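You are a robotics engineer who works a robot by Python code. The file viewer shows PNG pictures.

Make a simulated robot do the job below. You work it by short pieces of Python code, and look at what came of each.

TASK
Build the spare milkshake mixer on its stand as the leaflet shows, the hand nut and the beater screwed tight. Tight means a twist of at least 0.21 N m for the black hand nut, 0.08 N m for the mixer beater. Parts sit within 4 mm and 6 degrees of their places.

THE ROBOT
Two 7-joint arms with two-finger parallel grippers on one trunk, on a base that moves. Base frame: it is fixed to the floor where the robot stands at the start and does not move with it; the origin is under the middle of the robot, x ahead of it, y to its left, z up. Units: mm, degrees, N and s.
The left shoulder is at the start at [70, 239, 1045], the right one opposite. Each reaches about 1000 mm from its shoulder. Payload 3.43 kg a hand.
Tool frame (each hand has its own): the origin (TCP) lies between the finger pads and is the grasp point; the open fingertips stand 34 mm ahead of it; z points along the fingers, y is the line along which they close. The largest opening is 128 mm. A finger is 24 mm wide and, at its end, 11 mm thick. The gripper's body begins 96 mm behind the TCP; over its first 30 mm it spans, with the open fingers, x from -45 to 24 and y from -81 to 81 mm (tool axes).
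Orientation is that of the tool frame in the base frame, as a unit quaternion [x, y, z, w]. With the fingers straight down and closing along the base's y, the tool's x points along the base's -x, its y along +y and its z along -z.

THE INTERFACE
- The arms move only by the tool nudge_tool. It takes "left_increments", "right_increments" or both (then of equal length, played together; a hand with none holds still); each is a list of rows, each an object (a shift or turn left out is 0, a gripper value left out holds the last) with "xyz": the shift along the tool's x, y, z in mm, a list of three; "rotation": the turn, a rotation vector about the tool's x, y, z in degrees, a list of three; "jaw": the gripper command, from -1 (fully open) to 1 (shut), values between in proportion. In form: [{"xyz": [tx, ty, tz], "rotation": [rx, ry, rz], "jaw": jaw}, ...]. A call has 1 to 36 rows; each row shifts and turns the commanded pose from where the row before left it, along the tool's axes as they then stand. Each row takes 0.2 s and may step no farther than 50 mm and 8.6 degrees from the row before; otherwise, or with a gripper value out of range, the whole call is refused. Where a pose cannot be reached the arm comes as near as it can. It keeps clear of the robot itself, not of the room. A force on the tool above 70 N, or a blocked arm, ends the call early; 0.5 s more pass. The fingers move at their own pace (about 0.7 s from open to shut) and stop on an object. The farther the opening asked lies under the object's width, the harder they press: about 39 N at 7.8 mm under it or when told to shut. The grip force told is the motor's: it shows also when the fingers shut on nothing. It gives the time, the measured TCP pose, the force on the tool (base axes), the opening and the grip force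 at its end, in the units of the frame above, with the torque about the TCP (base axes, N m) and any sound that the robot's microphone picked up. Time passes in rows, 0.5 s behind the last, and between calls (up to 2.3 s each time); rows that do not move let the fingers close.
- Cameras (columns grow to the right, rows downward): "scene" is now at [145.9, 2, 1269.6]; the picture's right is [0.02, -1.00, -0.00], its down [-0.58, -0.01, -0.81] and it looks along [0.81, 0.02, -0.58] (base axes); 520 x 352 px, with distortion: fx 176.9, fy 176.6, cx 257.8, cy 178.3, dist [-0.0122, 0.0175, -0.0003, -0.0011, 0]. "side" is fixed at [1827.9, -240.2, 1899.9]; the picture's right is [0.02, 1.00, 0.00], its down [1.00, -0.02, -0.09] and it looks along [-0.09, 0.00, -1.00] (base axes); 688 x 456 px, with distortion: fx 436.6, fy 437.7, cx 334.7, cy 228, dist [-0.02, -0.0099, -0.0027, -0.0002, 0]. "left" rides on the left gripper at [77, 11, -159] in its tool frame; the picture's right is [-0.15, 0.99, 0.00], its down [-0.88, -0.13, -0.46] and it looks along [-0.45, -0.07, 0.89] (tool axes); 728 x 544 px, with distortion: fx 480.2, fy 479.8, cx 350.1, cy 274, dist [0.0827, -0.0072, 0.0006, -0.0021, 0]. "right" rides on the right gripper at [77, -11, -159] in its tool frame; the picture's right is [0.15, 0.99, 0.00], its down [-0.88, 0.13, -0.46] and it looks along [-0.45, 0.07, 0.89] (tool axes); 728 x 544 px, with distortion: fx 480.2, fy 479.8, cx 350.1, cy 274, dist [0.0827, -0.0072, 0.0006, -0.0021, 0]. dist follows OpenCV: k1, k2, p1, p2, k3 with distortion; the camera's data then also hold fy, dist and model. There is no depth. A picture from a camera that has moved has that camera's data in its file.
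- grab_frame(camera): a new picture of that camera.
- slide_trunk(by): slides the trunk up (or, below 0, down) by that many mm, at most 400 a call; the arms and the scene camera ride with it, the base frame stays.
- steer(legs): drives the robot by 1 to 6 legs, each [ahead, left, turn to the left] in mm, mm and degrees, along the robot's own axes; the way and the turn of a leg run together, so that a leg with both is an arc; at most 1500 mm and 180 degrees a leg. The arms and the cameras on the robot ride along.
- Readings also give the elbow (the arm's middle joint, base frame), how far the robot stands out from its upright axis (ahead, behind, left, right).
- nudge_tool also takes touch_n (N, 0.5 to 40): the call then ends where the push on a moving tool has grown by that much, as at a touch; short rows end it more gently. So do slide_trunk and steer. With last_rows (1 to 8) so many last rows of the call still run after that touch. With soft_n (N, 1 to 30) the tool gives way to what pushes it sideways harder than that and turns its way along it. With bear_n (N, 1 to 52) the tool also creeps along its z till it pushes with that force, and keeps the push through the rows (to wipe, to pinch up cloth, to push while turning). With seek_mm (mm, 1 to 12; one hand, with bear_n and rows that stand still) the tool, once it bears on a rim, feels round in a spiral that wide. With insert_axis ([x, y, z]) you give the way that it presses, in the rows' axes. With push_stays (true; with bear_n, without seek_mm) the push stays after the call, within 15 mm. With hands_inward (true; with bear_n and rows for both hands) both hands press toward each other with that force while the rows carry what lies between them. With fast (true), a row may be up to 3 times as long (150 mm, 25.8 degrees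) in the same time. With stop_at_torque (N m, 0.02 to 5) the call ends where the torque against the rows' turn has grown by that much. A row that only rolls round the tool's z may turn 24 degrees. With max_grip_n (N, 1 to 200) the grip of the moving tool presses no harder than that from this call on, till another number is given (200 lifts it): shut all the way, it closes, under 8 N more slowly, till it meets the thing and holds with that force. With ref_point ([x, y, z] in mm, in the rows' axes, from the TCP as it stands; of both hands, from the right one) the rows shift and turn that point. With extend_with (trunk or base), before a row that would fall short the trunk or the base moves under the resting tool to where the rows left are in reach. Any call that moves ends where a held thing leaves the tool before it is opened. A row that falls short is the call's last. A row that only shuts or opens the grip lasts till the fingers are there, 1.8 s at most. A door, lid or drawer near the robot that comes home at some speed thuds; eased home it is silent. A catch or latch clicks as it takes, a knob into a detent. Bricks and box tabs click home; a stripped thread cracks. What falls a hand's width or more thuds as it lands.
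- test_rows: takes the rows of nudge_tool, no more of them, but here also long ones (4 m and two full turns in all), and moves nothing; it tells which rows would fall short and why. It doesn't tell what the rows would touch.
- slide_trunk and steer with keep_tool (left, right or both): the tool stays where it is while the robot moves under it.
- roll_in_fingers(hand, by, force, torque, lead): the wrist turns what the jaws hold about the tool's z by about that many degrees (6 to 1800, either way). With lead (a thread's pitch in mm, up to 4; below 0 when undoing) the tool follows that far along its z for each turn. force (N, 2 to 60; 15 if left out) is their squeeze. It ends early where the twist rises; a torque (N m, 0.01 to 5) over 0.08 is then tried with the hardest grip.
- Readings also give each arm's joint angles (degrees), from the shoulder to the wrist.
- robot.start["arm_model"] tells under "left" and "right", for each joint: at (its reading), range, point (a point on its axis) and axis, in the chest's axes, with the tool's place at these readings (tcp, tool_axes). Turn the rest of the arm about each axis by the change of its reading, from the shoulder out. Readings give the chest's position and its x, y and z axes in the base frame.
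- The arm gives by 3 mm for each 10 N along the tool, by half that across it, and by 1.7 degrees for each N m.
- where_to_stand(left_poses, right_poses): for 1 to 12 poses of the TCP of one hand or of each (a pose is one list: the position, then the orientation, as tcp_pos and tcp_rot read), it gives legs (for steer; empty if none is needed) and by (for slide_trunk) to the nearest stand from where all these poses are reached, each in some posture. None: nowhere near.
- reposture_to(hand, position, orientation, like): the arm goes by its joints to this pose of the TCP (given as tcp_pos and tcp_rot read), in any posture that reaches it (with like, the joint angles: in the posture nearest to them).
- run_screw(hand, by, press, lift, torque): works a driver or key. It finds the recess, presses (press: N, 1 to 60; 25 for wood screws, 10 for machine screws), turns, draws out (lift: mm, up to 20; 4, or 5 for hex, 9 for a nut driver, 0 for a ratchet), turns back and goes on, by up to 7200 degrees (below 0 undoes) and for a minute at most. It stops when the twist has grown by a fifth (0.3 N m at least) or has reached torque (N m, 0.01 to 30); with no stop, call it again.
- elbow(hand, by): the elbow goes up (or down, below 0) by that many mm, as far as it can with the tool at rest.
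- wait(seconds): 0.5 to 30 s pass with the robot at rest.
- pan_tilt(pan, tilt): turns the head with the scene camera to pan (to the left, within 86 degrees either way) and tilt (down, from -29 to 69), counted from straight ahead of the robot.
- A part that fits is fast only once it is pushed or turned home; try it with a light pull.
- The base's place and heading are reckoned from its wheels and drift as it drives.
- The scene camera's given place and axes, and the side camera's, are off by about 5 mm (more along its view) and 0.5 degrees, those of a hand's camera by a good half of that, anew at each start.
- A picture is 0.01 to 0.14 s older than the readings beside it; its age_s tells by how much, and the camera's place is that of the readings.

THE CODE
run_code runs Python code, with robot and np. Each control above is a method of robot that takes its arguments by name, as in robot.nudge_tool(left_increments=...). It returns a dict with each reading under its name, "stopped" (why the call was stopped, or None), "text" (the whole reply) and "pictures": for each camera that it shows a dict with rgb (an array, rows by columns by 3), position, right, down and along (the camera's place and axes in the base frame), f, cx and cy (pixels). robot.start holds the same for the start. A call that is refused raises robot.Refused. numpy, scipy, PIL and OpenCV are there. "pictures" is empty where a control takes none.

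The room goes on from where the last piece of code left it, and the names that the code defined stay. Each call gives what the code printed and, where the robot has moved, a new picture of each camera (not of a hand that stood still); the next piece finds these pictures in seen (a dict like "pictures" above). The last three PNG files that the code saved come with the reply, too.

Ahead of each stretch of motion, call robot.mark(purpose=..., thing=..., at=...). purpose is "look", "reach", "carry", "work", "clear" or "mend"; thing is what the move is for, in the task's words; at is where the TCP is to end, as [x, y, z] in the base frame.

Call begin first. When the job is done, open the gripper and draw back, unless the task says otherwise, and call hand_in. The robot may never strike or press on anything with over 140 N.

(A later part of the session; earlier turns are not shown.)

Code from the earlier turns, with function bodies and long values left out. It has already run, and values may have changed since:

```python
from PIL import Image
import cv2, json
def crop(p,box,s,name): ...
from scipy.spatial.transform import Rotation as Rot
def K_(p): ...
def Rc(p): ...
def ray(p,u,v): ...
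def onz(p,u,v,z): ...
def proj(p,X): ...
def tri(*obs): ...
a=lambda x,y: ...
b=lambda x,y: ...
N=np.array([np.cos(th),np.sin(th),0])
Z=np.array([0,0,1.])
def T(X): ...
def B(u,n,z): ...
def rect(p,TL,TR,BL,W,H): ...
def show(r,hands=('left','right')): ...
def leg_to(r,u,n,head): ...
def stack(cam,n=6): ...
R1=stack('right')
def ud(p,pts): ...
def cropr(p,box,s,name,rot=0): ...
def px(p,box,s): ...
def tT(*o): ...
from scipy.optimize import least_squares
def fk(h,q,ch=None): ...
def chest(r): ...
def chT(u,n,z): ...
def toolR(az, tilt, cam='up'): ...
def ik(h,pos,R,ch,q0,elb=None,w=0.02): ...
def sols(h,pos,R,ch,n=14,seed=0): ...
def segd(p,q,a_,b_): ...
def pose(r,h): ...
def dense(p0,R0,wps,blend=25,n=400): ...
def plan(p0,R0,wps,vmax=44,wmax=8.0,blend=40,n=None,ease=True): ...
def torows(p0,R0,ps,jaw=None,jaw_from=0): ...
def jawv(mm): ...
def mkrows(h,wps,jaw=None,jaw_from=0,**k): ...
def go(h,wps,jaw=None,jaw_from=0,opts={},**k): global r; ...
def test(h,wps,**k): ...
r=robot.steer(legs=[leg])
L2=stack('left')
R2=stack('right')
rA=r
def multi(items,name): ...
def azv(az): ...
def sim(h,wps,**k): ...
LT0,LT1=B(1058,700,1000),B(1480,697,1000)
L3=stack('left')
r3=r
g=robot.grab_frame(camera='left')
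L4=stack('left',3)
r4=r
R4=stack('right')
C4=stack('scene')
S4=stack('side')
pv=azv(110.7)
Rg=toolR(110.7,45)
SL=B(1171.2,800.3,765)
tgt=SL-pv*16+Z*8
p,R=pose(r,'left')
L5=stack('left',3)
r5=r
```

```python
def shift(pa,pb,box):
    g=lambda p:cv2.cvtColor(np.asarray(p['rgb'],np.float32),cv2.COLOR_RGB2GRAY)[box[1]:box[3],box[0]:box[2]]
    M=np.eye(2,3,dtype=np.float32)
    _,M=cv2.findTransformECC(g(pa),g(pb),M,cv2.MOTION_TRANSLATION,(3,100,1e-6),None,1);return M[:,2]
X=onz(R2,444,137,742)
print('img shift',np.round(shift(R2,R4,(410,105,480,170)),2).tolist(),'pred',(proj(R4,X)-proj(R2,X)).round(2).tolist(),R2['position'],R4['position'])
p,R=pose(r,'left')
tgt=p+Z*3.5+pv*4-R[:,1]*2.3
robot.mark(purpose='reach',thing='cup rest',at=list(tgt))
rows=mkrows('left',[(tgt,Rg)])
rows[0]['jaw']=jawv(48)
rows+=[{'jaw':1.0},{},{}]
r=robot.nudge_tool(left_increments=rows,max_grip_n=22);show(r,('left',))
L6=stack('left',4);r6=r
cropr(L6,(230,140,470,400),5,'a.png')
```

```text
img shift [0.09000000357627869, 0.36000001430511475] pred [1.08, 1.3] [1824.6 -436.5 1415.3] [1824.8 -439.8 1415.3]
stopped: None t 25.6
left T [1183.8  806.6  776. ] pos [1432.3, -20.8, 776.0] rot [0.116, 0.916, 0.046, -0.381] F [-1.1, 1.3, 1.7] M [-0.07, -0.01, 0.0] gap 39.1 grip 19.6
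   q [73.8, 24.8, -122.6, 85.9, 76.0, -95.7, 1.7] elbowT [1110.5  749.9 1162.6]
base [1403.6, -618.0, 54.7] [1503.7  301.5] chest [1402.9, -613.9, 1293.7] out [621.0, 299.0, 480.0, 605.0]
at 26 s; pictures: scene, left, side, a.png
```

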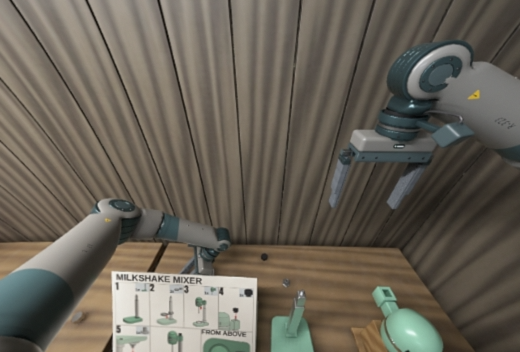

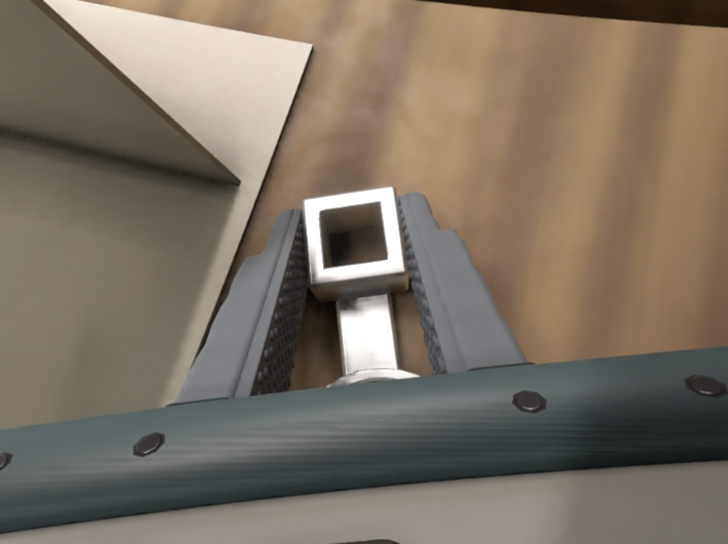

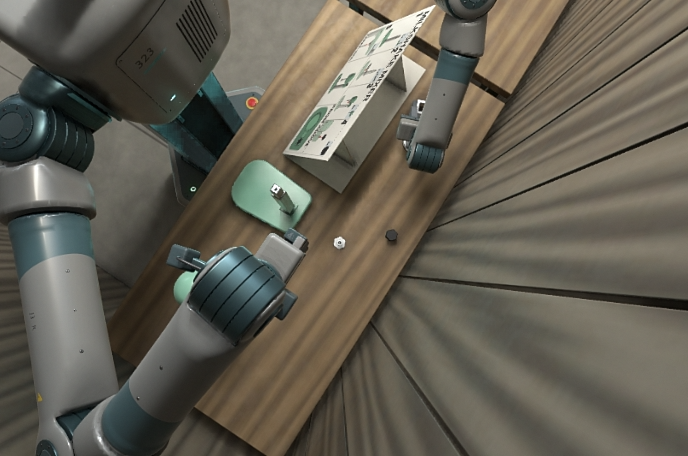

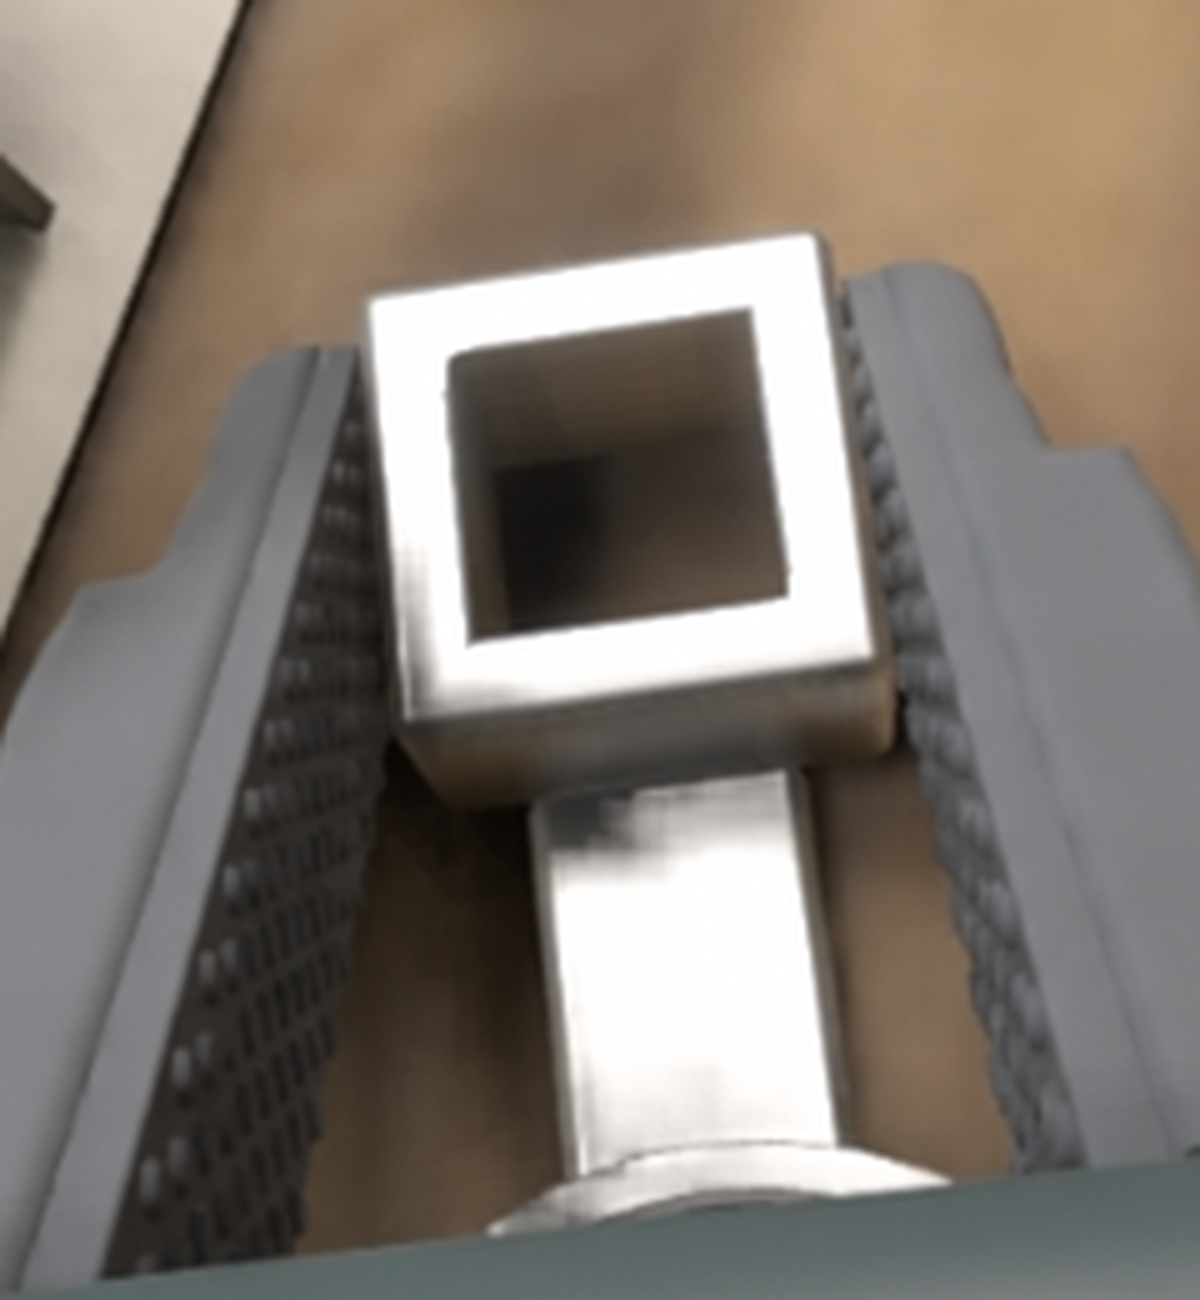

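```python
def simq(h,p0,R0,q,ch,wps,every=2,**k):
    ps=plan(p0,R0,wps,**k)
    for i,(p,R) in enumerate(ps):
        q,e,pts=ik(h,p,R,ch,q,w=0.01)
        if i%every==0 or i==len(ps)-1: print(i,T(p),np.round(q),round(e,1),'el',T(pts[3]),'wr',T(pts[5]),'leaf',round(min(segd(pts[3],pts[5],LT0,LT1),segd(pts[1],pts[3],LT0,LT1))))
    return q
p,R=pose(r,'left');R45=toolR(0,45)
wl=[(p+Z*90+N*5,Rg),(B(1290,830,1060),toolR(80,45)),(B(1520,850,1120),R45)]
q=simq('left',p,R,np.array(r['left_joint angles'],float),chest(r),wl)
test('left',wl)
print('at B');chB=chT(1504,85,1293)
q=simq('left',B(1520,630,1120),R45,q,chB,[(B(1590,640,1110),R45),(B(1590,640,800),R45)])
pr,Rr=pose(r,'right')
wr=[(B(1850,790,1256),Rr)]
q=simq('right',pr,Rr,np.array(r['right_joint angles'],float),chest(r),wr)
Rh=toolR(40,0)
q=simq('right',B(1850,570,1256),Rr,q,chB,[(B(1865,600,1150),toolR(110,0)),(B(1865,600,1060),Rh),(B(1865,600,925),Rh),(B(1865,600,1080),Rh),(B(1590,570,1090),Rh)],every=3)
```

```text
0 [1183.8  807.4  791.1] [  75.   25. -122.   87.   77.  -97.    1.] 0.0 el [1106.2  753.5 1173.8] wr [1340.   867.2  957.6] leaf 129
2 [1189.   811.9  866.2] [  82.   28. -121.   96.   80. -102.    2.] 0.0 el [1089.   758.5 1223.2] wr [1346.7  866.9 1033. ] leaf 163
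4 [1226.3  818.9  943.6] [  89.   26. -119.  105.   81. -107.    0.] 0.0 el [1104.2  770.7 1273.5] wr [1391.4  843.4 1110.4] leaf 183
6 [1267.6  826.1 1019.1] [  96.   22. -116.  112.   83. -111.   -4.] 0.0 el [1128.2  778.7 1325. ] wr [1434.2  815.8 1186. ] leaf 221
8 [1314.4  832.1 1066.4] [ 101.   18. -113.  117.   82. -112.  -12.] 0.0 el [1159.8  783.4 1361.5] wr [1472.7  779.2 1233.2] leaf 247
10 [1359.6  836.1 1078.2] [ 103.   14. -113.  121.   76. -110.  -19.] 0.0 el [1189.2  787.  1376.4] wr [1497.6  742.2 1245. ] leaf 250
12 [1404.8  840.  1089.9] [ 105.   11. -112.  124.   70. -106.  -28.] 0.0 el [1211.3  786.9 1391.9] wr [1512.2  712.3 1256.8] leaf 259
14 [1450.   843.9 1101.7] [ 107.    9. -111.  126.   64. -101.  -38.] 0.0 el [1224.5  784.4 1407. ] wr [1518.8  691.9 1268.6] leaf 271
16 [1495.1  847.8 1113.5] [ 109.    9. -111.  128.   58.  -93.  -49.] 0.0 el [1228.3  781.  1420. ] wr [1520.2  682.8 1280.3] leaf 284
18 [1520.  850. 1120.] [ 109.    9. -110.  128.   55.  -88.  -56.] 0.0 el [1226.9  779.2 1425.4] wr [1520.   683.1 1286.8] leaf 290
19 every row is in reach
at B
0 [1533.8  632.  1118. ] [ 109.    7. -110.  126.   56.  -88.  -56.] 0.0 el [1240.1  559.7 1423.3] wr [1533.8  465.  1284.9] leaf 371
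2 [1588.5  639.8 1084.5] [ 105.   -0. -111.  118.   54.  -87.  -56.] 0.0 el [1296.9  567.3 1394.2] wr [1588.5  472.9 1251.4] leaf 350
4 [1590.   640.  1004.5] [  97.   -3. -118.  115.   46.  -86.  -52.] 0.0 el [1312.6  575.8 1335.2] wr [1590.   473.1 1171.3] leaf 293
6 [1590.   640.   924.3] [  90.   -4. -124.  109.   38.  -85.  -49.] 0.0 el [1325.   575.8 1274.4] wr [1590.   473.1 1091.1] leaf 244
8 [1590.   640.   844.1] [  82.   -6. -129.  102.   32.  -82.  -48.] 0.0 el [1336.   566.9 1213.5] wr [1590.   473.1 1010.9] leaf 208
10 [1590.  640.  800.] [  77.   -7. -132.   96.   28.  -79.  -47.] 0.0 el [1341.8  558.  1180.3] wr [1590.   473.1  966.8] leaf 196
0 [1754.1  770.1 1256.4] [  96.   48.  -63.  120.  -69.  115. -103.] 0.0 el [2040.1  673.5 1339.7] wr [1754.4  770.5 1492.4] leaf 511
2 [1830.8  786.  1256.1] [  98.   57.  -66.  115.  -72.  115. -117.] 0.0 el [2084.7  621.7 1340.8] wr [1831.   786.4 1492.1] leaf 512
3 [1850.  790. 1256.] [  98.   59.  -67.  114.  -73.  115. -120.] 0.0 el [2093.1  609.8 1341.2] wr [1850.2  790.4 1492. ] leaf 512
0 [1850.6  571.2 1251.8] [  98.   59.  -68.  114.  -73.  114. -117.] 0.0 el [2096.1  391.7 1340. ] wr [1850.8  571.6 1487.8] leaf 625
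3 [1855.3  580.5 1218.8] [ 96.  61. -71. 115. -76. 111. -98.] 0.0 el [2101.3  385.9 1328.4] wr [1855.5  580.8 1454.8] leaf 601
6 [1860.4  590.7 1182.8] [ 93.  62. -73. 115. -80. 107. -76.] 0.0 el [2105.2  381.4 1315.8] wr [1860.5  590.8 1418.8] leaf 576
9 [1864.8  599.6 1147.5] [ 90.  62. -76. 115. -84. 103. -55.] 0.0 el [2107.7  378.4 1303.2] wr [1864.8  599.6 1383.5] leaf 552
12 [1865.   600.  1116.9] [ 88.  63. -77. 116. -86. 100. -31.] 0.0 el [2110.   374.9 1292.4] wr [1865.   600.  1352.9] leaf 531
15 [1865.   600.  1086.5] [ 85.  63. -79. 116. -89.  97.  -8.] 0.0 el [2111.4  372.1 1281.3] wr [1865.   600.  1322.5] leaf 511
18 [1865.   600.  1026.6] [ 79.  63. -82. 116. -95.  91.  12.] 0.0 el [2111.9  368.9 1258.4] wr [1865.   600.  1262.6] leaf 476
21 [1865.   600.   991.8] [ 76.  63. -83. 115. -98.  88.  12.] 0.0 el [2110.7  368.3 1245.1] wr [1865.   600.  1227.8] leaf 458
24 [1809.6  594.  1082. ] [ 85.  58. -79. 120. -89.  97.  22.] 0.0 el [2088.2  406.6 1277.6] wr [1809.6  594.  1318. ] leaf 469
27 [1680.4  579.9 1086.7] [ 86.  42. -80. 122. -88.  97.  40.] 0.0 el [2003.9  492.1 1278. ] wr [1680.4  579.9 1322.7] leaf 398
30 [1590.  570. 1090.] [ 87.  29. -81. 120. -88.  98.  51.] 0.0 el [1923.8  540.5 1280.7] wr [1590.  570. 1326.] leaf 367
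at 26 s; pictures: scene, side
```

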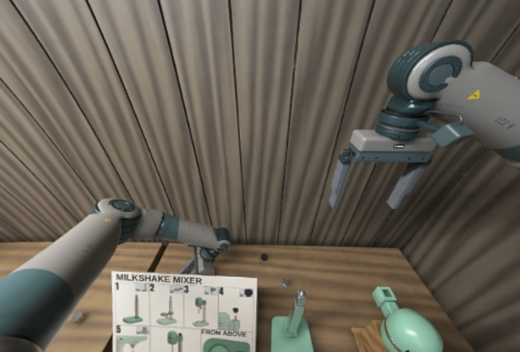

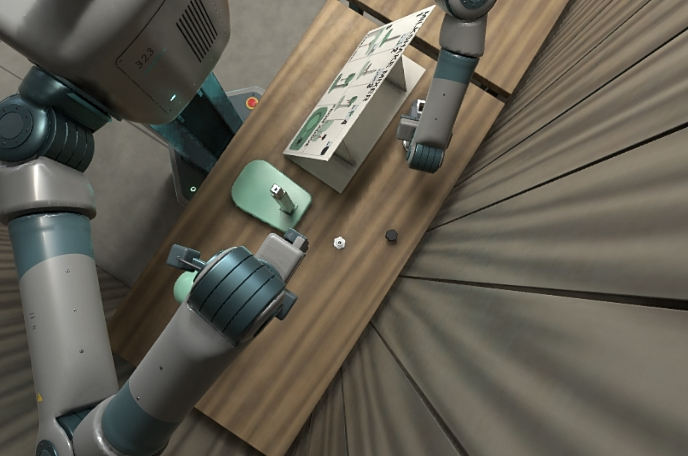

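```python
print('wall',T(onz(R1,148,5,0)),T(onz(R1,148,33,0)))
cmd={h:pose(r,h) for h in ('left','right')};hist={'left':[],'right':[]}
def apply(h,rows):
    p,R=cmd[h]
    for w in rows:
        p=p+R@np.array(w.get('xyz',[0,0,0.]));R=R@Rot.from_rotvec(np.radians(w.get('rotation',[0,0,0.]))).as_matrix()
    cmd[h]=(p,R)
def report(h):
    p,R=pose(r,h);e=T(p-cmd[h][0]);er=np.degrees(Rot.from_matrix(R@cmd[h][1].T).as_rotvec())
    hist[h].append(np.r_[e,T(er)])
    print(h,'cmdT',T(cmd[h][0]),'read-cmd',e,T(er).round(2).tolist(),'F_T',T(r[h+'_contact_force']),'M_T',T(r[h+'_ft_torque']).round(2).tolist(),'gap',r[h+'_finger_gap'],'grip',r[h+'_grip_force'])
    print('   q',r[h+'_joint angles'],'elbowT',T(r[h+'_elbow']))
def run(rowsd,**opts):
    global r
    r=robot.nudge_tool(**{h+'_increments':v for h,v in rowsd.items()},**opts)
    print('stopped:',r['stopped'],'t',r['t'],'rows',[len(v) for v in rowsd.values()])
    for l in r['text'].split('\n'):
        if not any(l.startswith(k) for k in ('t:','left_','right_','trunk','robot x','stands','chest','head pan')):print('  >',l)
    for h,v in rowsd.items():
        if r['stopped']: cmd[h]=pose(r,h)
        else: apply(h,v)
        report(h)
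    return r
def rows_(h,wps,jaw=None,jaw_from=0,**k):
    p0,R0=cmd[h];return torows(p0,R0,plan(p0,R0,wps,**k),jaw,jaw_from)
def mv(h,wps,jaw=None,jaw_from=0,opts={},**k): return run({h:rows_(h,wps,jaw,jaw_from,**k)},**opts)
def resync():
    for h in ('left','right'): cmd[h]=pose(r,h);hist[h]=[]
def both(a_,b_):
    n=max(len(a_),len(b_));return {'left':a_+[{}]*(n-len(a_)),'right':b_+[{}]*(n-len(b_))}
p,R=cmd['left']
wl=[(p+Z*90+N*5,Rg),(B(1290,830,1060),toolR(80,45)),(B(1570,845,1122),R45)]
robot.mark(purpose='carry',thing='cup rest',at=list(B(1516,630,1122)))
rl=rows_('left',wl);rr=rows_('right',[(B(1825,780,1256),toolR(0,0,'dn'))],n=10)
run(both(rl,rr))
L7=stack('left',3);R7=stack('right',3);r7=r
```

```text
wall [2220.6  376.9    0. ] [2224.1  439.2    0. ]
stopped: None t 30.8 rows [19, 19]
  > left joints allow a turn about the tool's z of: [130.0, -240.0]
  > right joints allow a turn about the tool's z of: [300.0, -50.0]
left cmdT [1570.  845. 1122.] read-cmd [ 0.5 -2.7  2.1] [0.21, 0.1, -0.28] F_T [-0.7  1.1 -2.8] M_T [0.05, -0.02, 0.03] gap 39.1 grip 19.7
   q [114.1, 0.5, -111.8, 123.4, 60.1, -84.8, -51.5] elbowT [1289.3  768.6 1455. ]
right cmdT [1825.  780. 1256.] read-cmd [-1.2 -1.9  0.5] [-0.15, 0.2, 0.03] F_T [-0.3  0.4  0.5] M_T [0.02, 0.0, 0.05] gap 127.8 grip 0.0
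   q [109.2, 58.5, -80.5, 117.4, -68.3, 107.7, -117.3] elbowT [2087.9  602.5 1380. ]
at 31 s; pictures: scene, right, left, side
```

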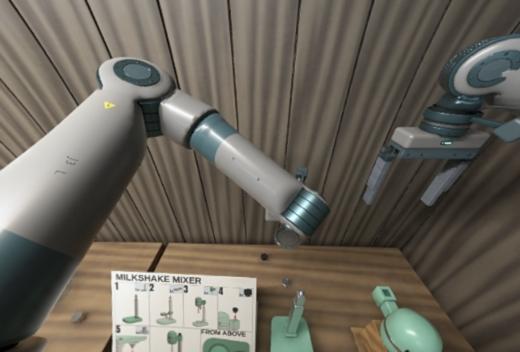

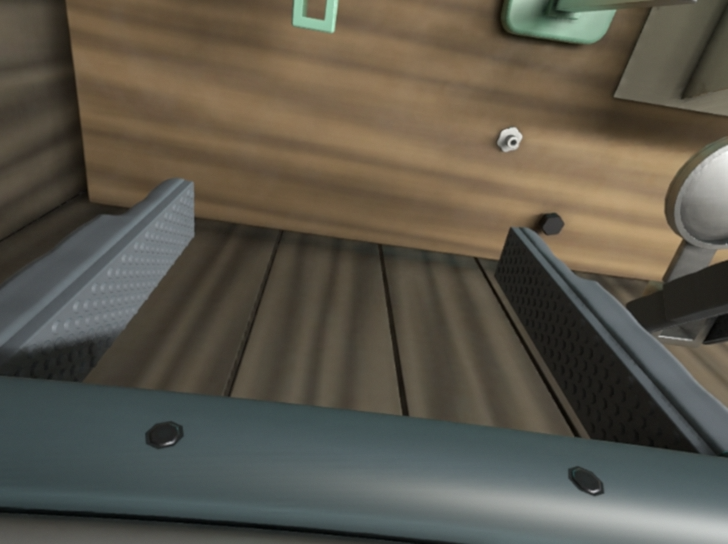

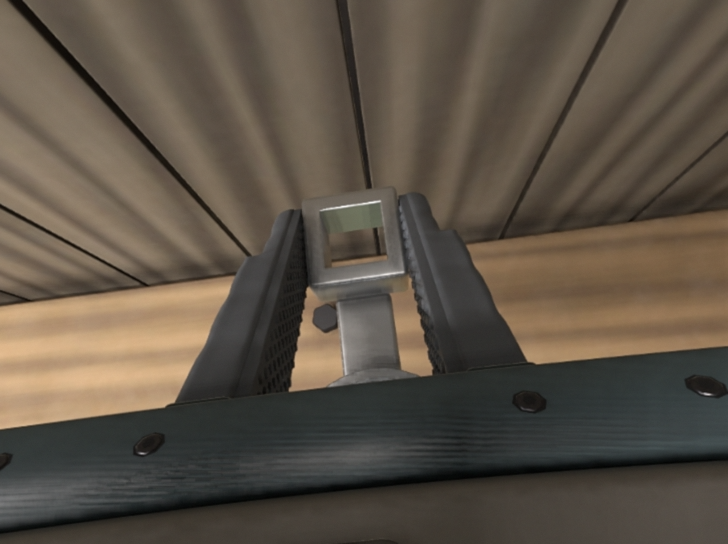

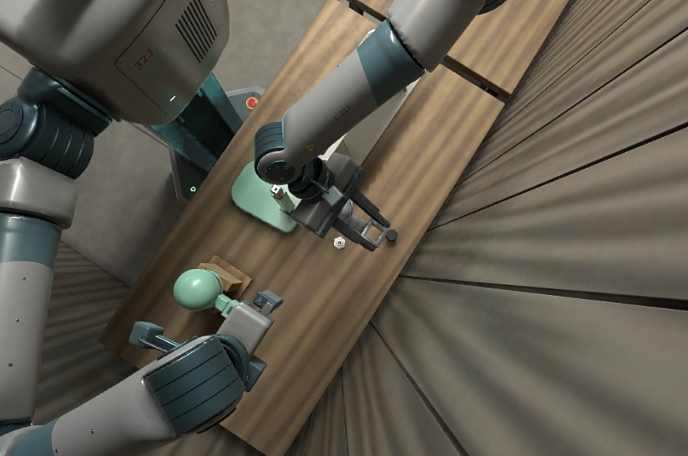

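```python
robot.mark(purpose='carry',thing='cup rest',at=list(B(1516,630,1122)))
leg=leg_to(r,1452,88,54.9);print(leg)
r=robot.steer(legs=[leg]); show(r);resync()
L8=stack('left');R8=stack('right');C8=stack('scene');r8=r
```

```text
[-213.49323420712207, 51.25386264575204, 0.19999999999999574]
stopped: None t 33.3
left T [1517.7  627.3 1122.8] pos [1602.4, -359.5, 1122.8] rot [0.82, 0.425, 0.341, -0.178] F [0.2, 1.0, -1.4] M [0.0, -0.01, 0.0] gap 39.1 grip 19.0
   q [114.0, 0.6, -111.8, 123.4, 60.1, -84.8, -51.5] elbowT [1236.4  553.8 1455.1]
right T [1771.2  565.2 1256.6] pos [1774.1, -556.0, 1256.6] rot [-0.463, 0.886, -0.003, 0.001] F [-0.1, 0.6, 0.8] M [-0.02, 0.0, 0.04] gap 127.8 grip 0.0
   q [109.3, 58.3, -80.5, 117.5, -68.5, 107.9, -117.1] elbowT [2035.5  391.3 1382.1]
base [1232.8, -761.6, 54.8] [1446.5   85.8] chest [1239.4, -761.5, 1292.6] out [576.0, 299.0, 306.0, 666.0]
at 33 s; pictures: scene, right, left, side
```

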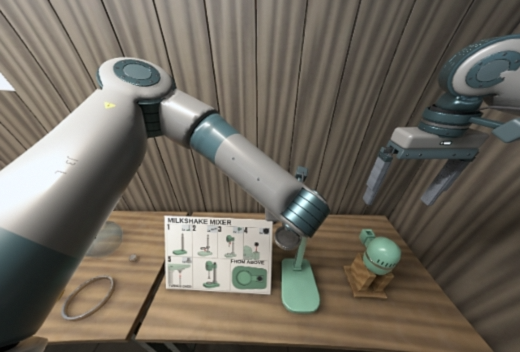

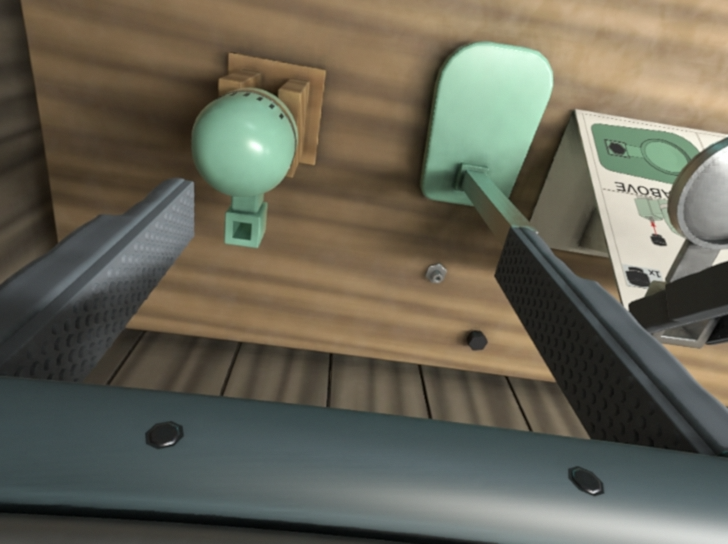

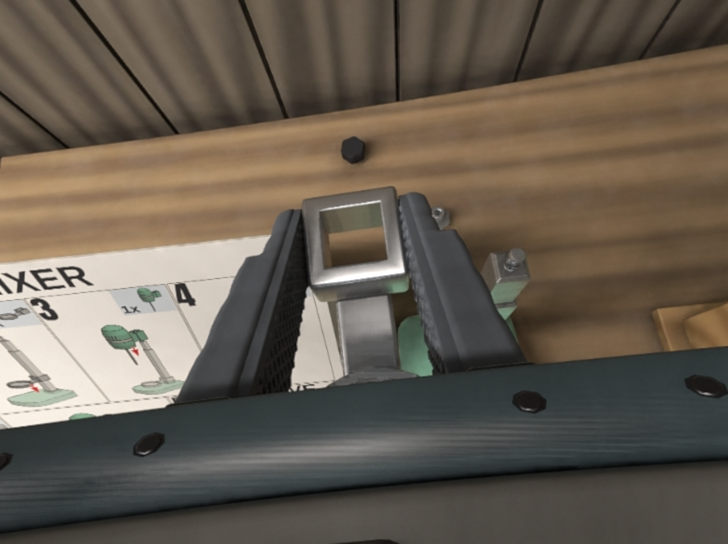

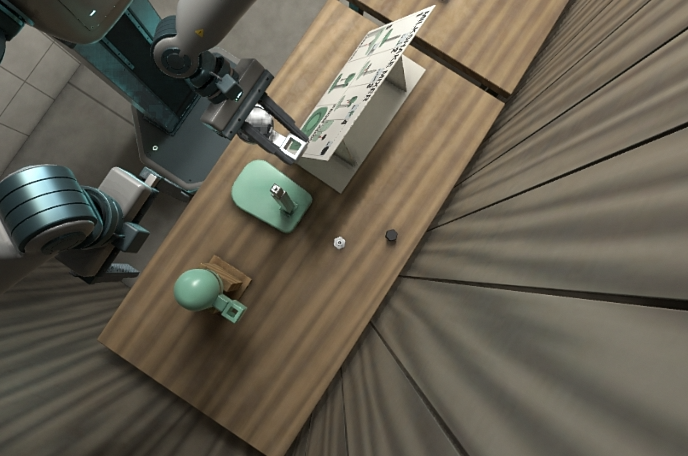

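```python
cropr(L8,(290,175,420,310),9,'a.png')
cropr(L8,(470,235,545,345),12,'b.png')
cropr(R8,(405,30,565,290),5,'c.png')
```

```text
at 33 s; pictures: a.png, b.png, c.png
```

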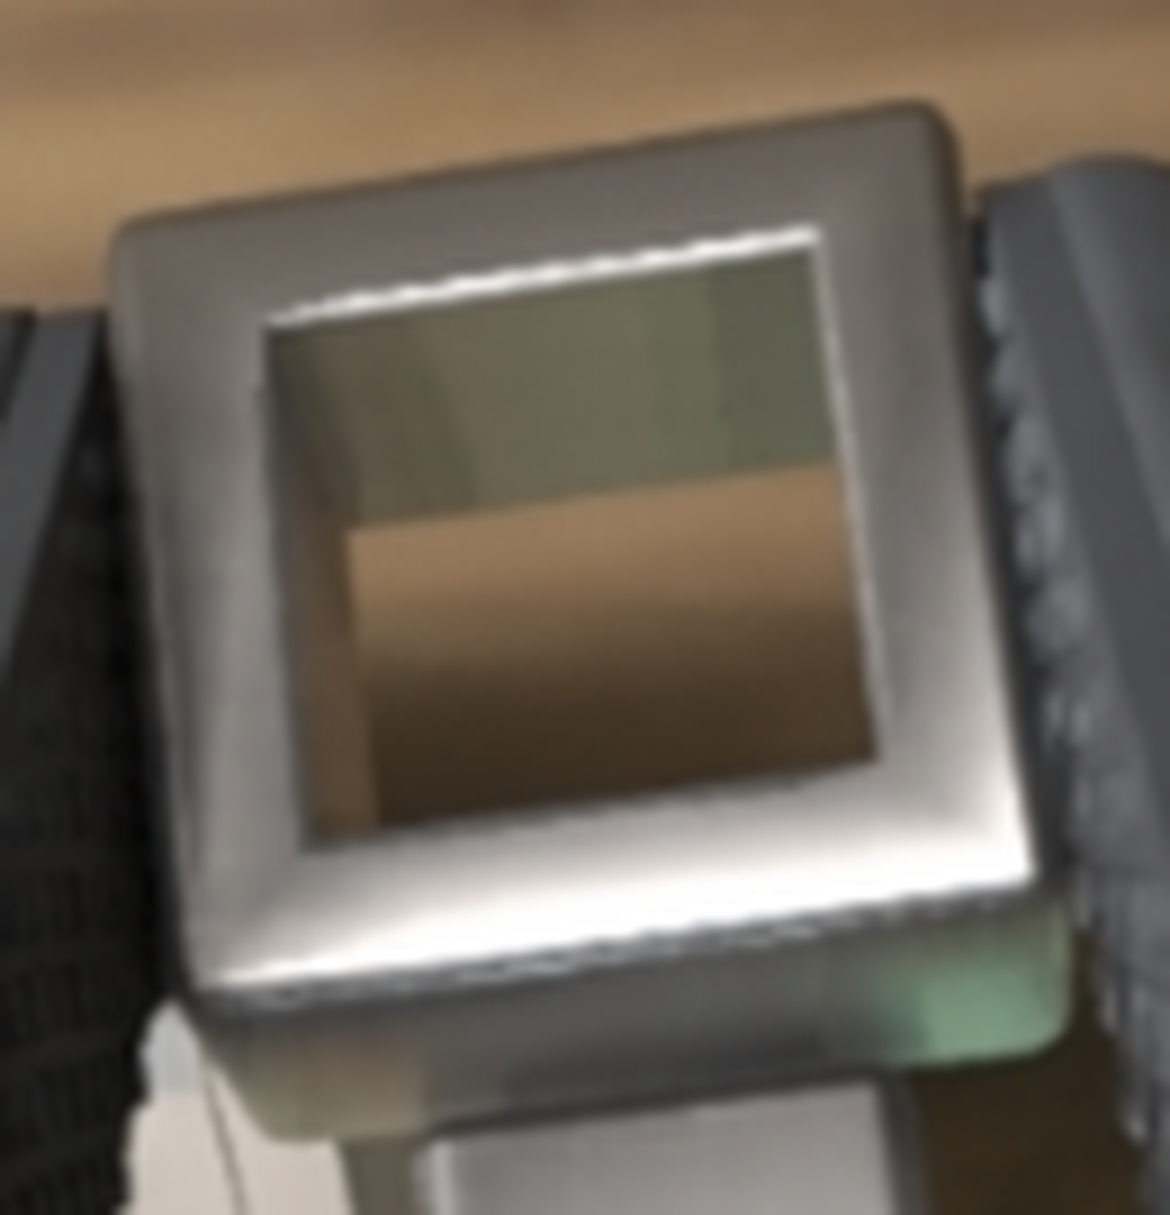

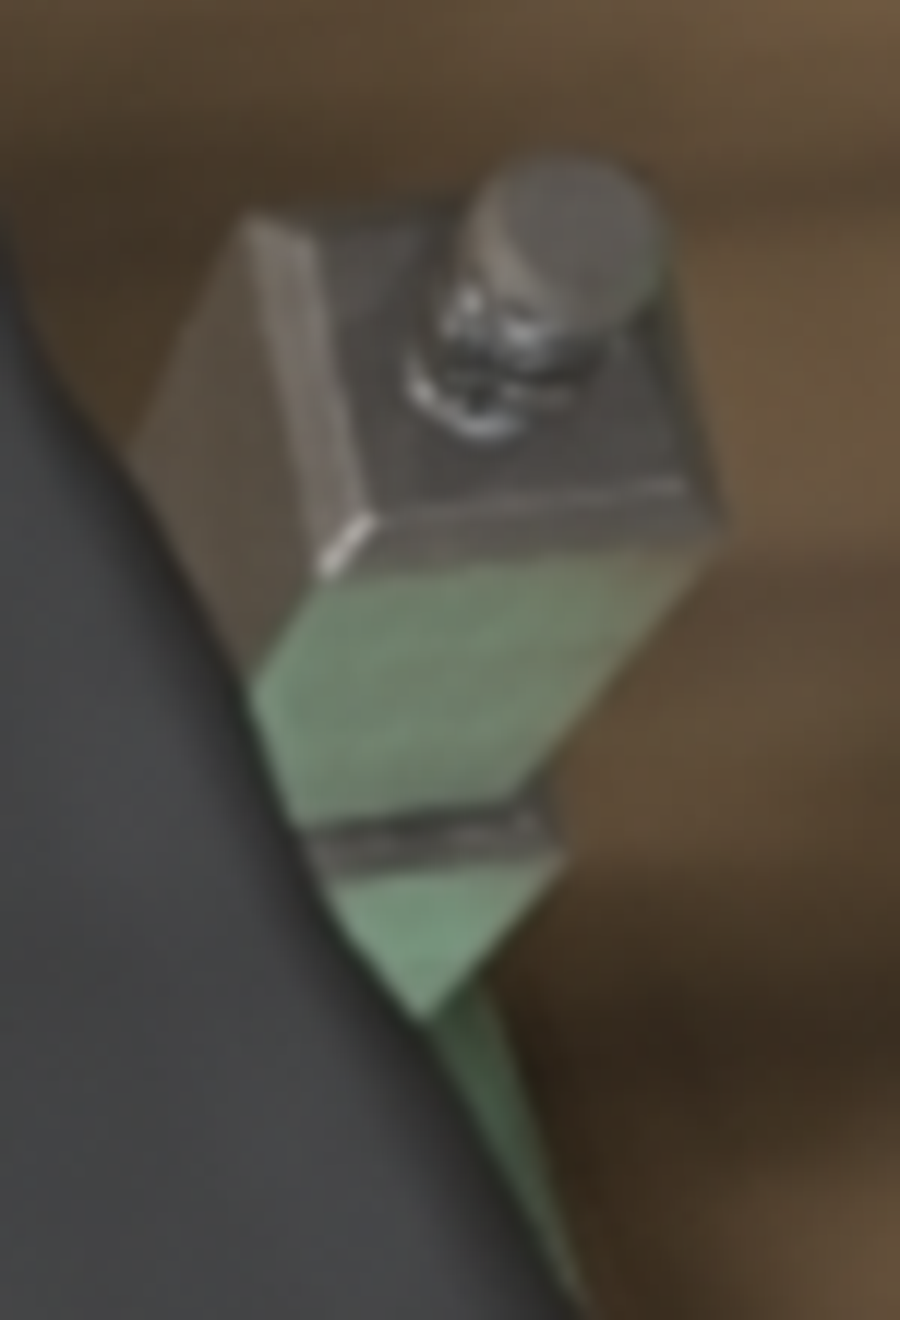

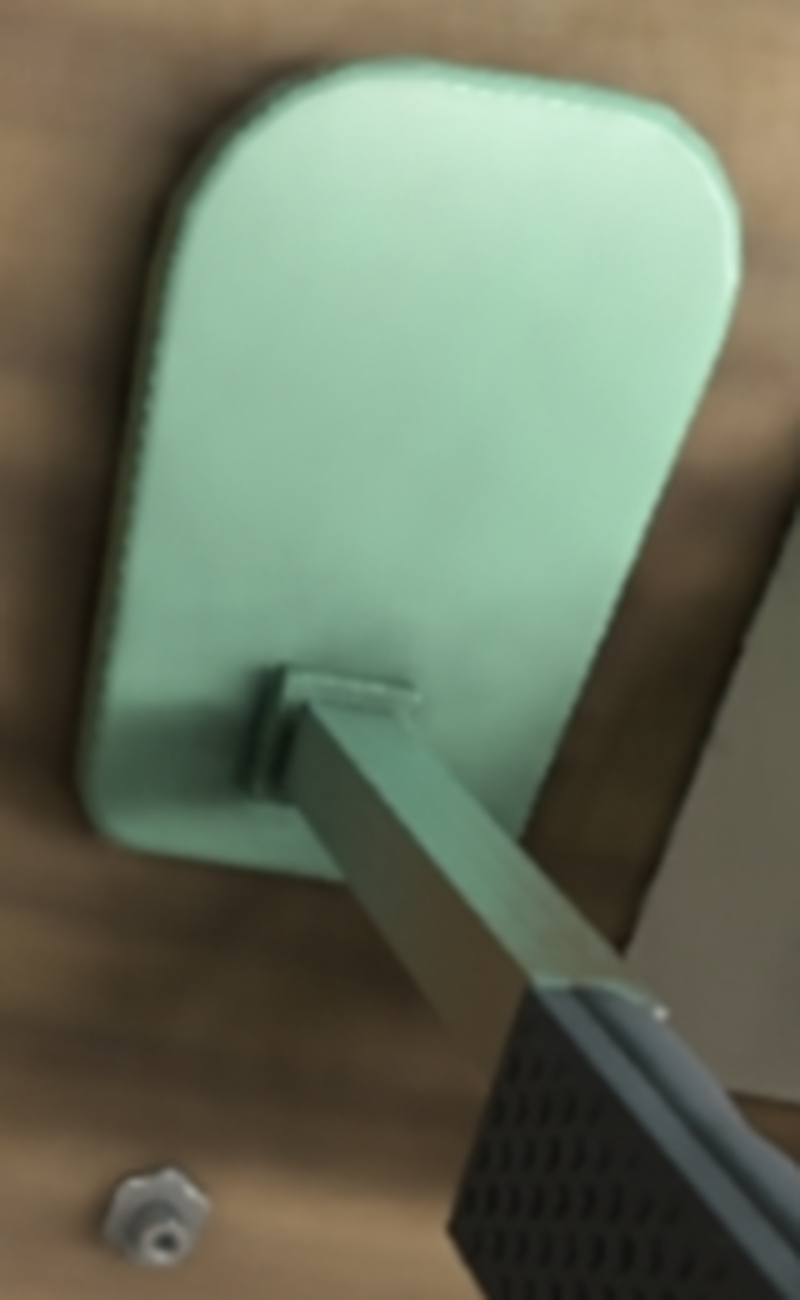

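```python
from scipy.ndimage import map_coordinates, gaussian_filter
def gray(p): return gaussian_filter(np.asarray(p['rgb'],float).mean(2),0.5)
def edges(p,X,dX,pol,rng=2.5,G=None):
    # X model points, dX tangents; returns found px, normals, strength. pol(X outward 3D dir) sign: +1 brighter along normal
    G=gray(p) if G is None else G
    uv=proj(p,X);t=proj(p,X+dX*0.1)-uv;t/=np.linalg.norm(t,axis=1)[:,None];n=np.c_[t[:,1],-t[:,0]]
    s=np.arange(-rng-.5,rng+.51,0.1);pts=uv[:,None,:]+s[None,:,None]*n[:,None,:]
    I=map_coordinates(G,[pts[...,1],pts[...,0]],order=3,mode='nearest');D=(I[:,10:]-I[:,:-10]);ss=s[5:-5]
    D=np.abs(D) if pol==0 else D*pol
    k=D.argmax(1);ok=(k>0)&(k<len(ss)-1)
    return uv+ss[k][:,None]*n,n,D.max(1)*ok
def circ(c,R,rad,ang):
    X=c+rad*(np.cos(ang)[:,None]*R[:,0]+np.sin(ang)[:,None]*R[:,1]);d=-np.sin(ang)[:,None]*R[:,0]+np.cos(ang)[:,None]*R[:,1];return X,d
def overlay(p,box,s,polys,name,pts=None):
    im=cv2.resize(np.clip(np.asarray(p['rgb']),0,255).astype(np.uint8)[box[1]:box[3],box[0]:box[2]],None,fx=s,fy=s,interpolation=cv2.INTER_CUBIC)
    f=lambda uv:((np.atleast_2d(uv)-box[:2]+.5)*s-.5)
    for X in polys: cv2.polylines(im,[(f(proj(p,X))*16).astype(np.int32)],False,(255,0,0),1,cv2.LINE_AA,4)
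    if pts is not None:
        for q in f(pts): cv2.circle(im,(int(q[0]*16),int(q[1]*16)),32,(0,0,255),-1,cv2.LINE_AA,4)
    if name: Image.fromarray(im).save(name)
    return im
def frame(az,pitch=0,roll=0):
    x=azv(az);R=np.array([x,np.cross(Z,x),Z]).T
    return R@Rot.from_euler('yx',[pitch,roll],degrees=True).as_matrix()   # pitch>0: far end down
ang=np.radians(np.r_[22:339:4])
x=np.r_[B(1300.8,856.5,752.3),39.5,0,0,0]
for it in range(4):
    R_=frame(110.3,x[4],x[5]);X,d=circ(x[:3],R_,x[3],ang)
    E=[edges(p,X,d,1,rng=2.5 if it<2 else 1.5) for p in (L2,R2)]
    if it==0: print([ (e[2]>3).sum() for e in E], [(edges(p,X,d,-1)[2]>3).sum() for p in (L2,R2)])
    def f(x):
        X,_=circ(x[:3],frame(110.3,x[4],x[5]),x[3],ang)
        return np.concatenate([(((proj(p,X)-e[0])*e[1]).sum(1)+x[6])*(e[2]>3) for p,e in zip((L2,R2),E)]+[[x[5]*2,x[6]]])
    s=least_squares(f,x,loss='soft_l1',f_scale=0.2);x=s.x;print(T(x[:3]),x[3:].round(2).tolist(),np.abs(s.fun).mean())
X,_=circ(x[:3],frame(110.3,x[4],x[5]),x[3],np.linspace(0,6.3,80))
overlay(R2,(605,160,728,240),8,[X],'a.png',E[1][0]);overlay(L2,(270,25,420,145),7,[X],'b.png',E[0][0])
cropr(R8,(620,125,728,360),5,'c.png')
```

```text
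[np.int64(54), np.int64(80)] [np.int64(48), np.int64(29)]
[1301.   857.6  753.4] [36.9, -1.13, -0.01, -0.64] 0.10010125051555203
[1301.   857.6  753.3] [36.55, -0.98, 0.03, -0.92] 0.12195343842022698
[1301.   857.6  753.3] [36.55, -0.97, 0.03, -0.91] 0.11258735514347643
[1301.   857.6  753.3] [36.56, -0.94, 0.03, -0.9] 0.11054934594473219
at 33 s; pictures: a.png, b.png, c.png
```

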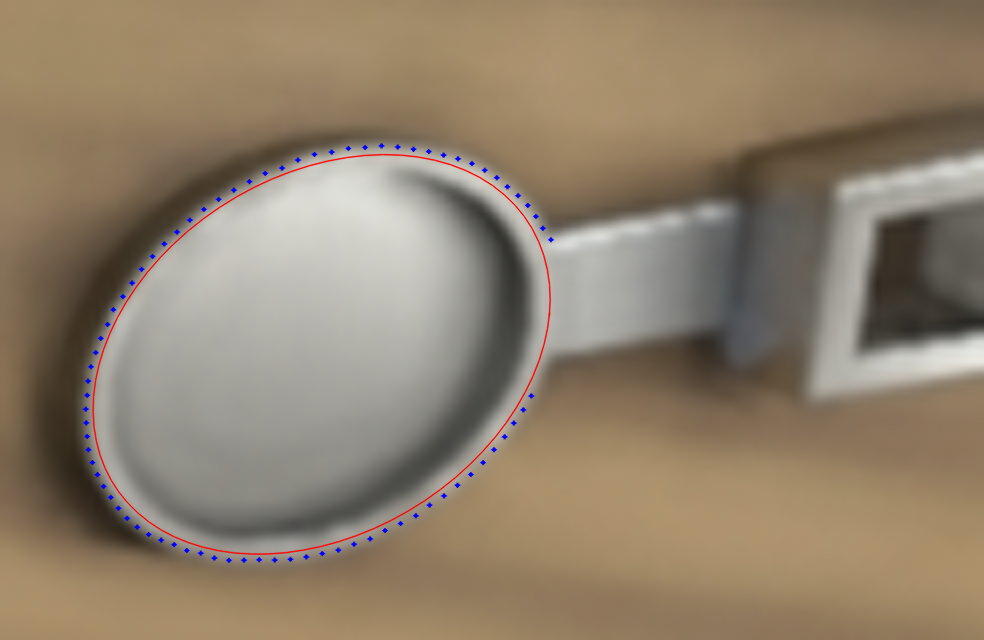

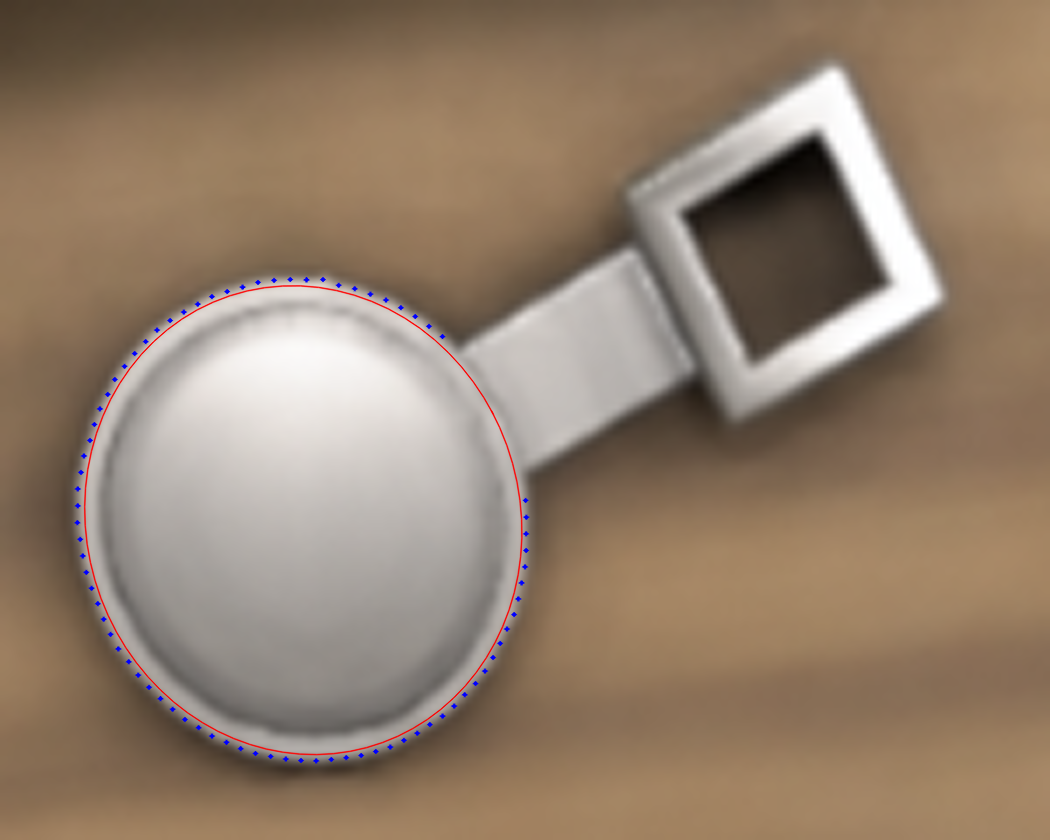

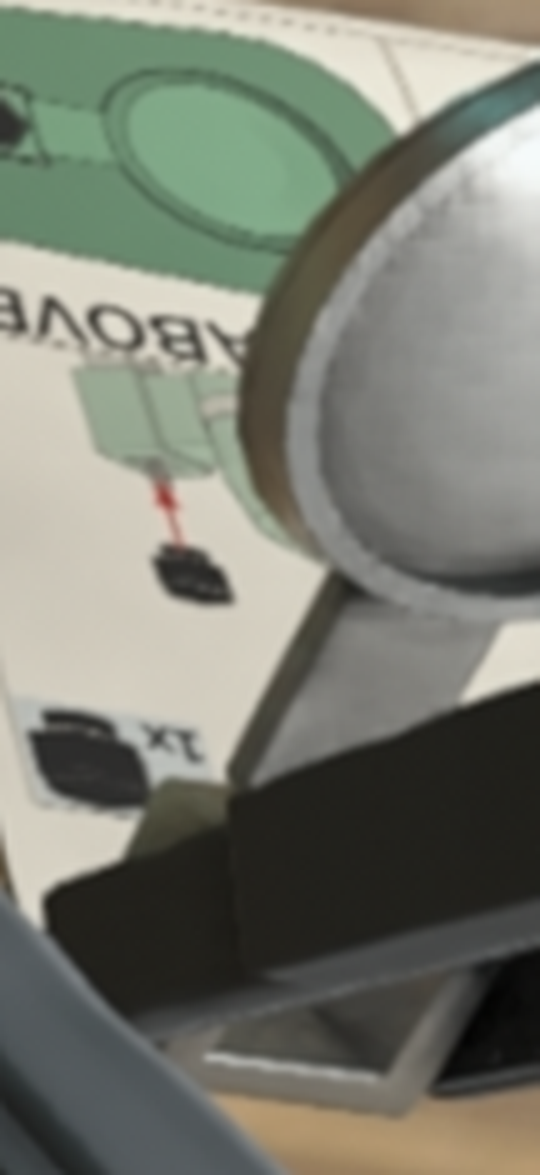

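```python
CAM={'left':(np.array([77,11,-159.]),None),'right':(np.array([77,-11,-159.]),None)}
def camR_tool(h,samples):
    return Rot.from_matrix(np.array([Rc(p)@pose(rr,h)[1] for p,rr in samples])).mean().as_matrix(),np.mean([pose(rr,h)[1].T@(p['position']-pose(rr,h)[0]) for p,rr in samples],0)
Rl,tl=camR_tool('left',[(L2,rA),(L3,r3),(L4,r4),(L5,r5),(L6,r6),(L7,r7),(L8,r8)]);print(Rl.round(4).tolist(),tl)
Rr_,tr=camR_tool('right',[(R2,rA),(R7,r7),(R8,r8),(robot.start['pictures']['right'],robot.start)]);print(Rr_.round(4).tolist(),tr)
CAM={'left':[np.array([77,11,-159.]),Rl],'right':[np.array([77,-11,-159.]),Rr_]}
def at(p,h,ps=None):
    # picture p with the camera placed from tool pose ps (default commanded)
    t,R=ps if ps is not None else cmd[h];q=dict(p);q['position']=t+R@CAM[h][0];M=CAM[h][1]@R.T
    q['right'],q['down'],q['along']=M;return q
I3=(np.zeros(3),np.eye(3))
multi([(L8,(255,195,315,285),7),(L5,(245,200,300,290),7),(L5,(415,175,470,265),7),(L2,(175,210,230,300),7)],'a.png')
multi([(L2,(490,165,545,255),7),(R2,(160,165,215,255),7),(R2,(485,215,540,305),7)],'b.png')
```

```text
[[-0.1465, 0.9892, -0.0003], [-0.8807, -0.1306, -0.4553], [-0.4504, -0.0664, 0.8903]] [  76.8   11.2 -158.7]
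[[0.1472, 0.9891, -0.0007], [-0.8803, 0.1306, -0.4561], [-0.4511, 0.0678, 0.8899]] [  76.5  -11.4 -159. ]
at 33 s; pictures: a.png, b.png
```

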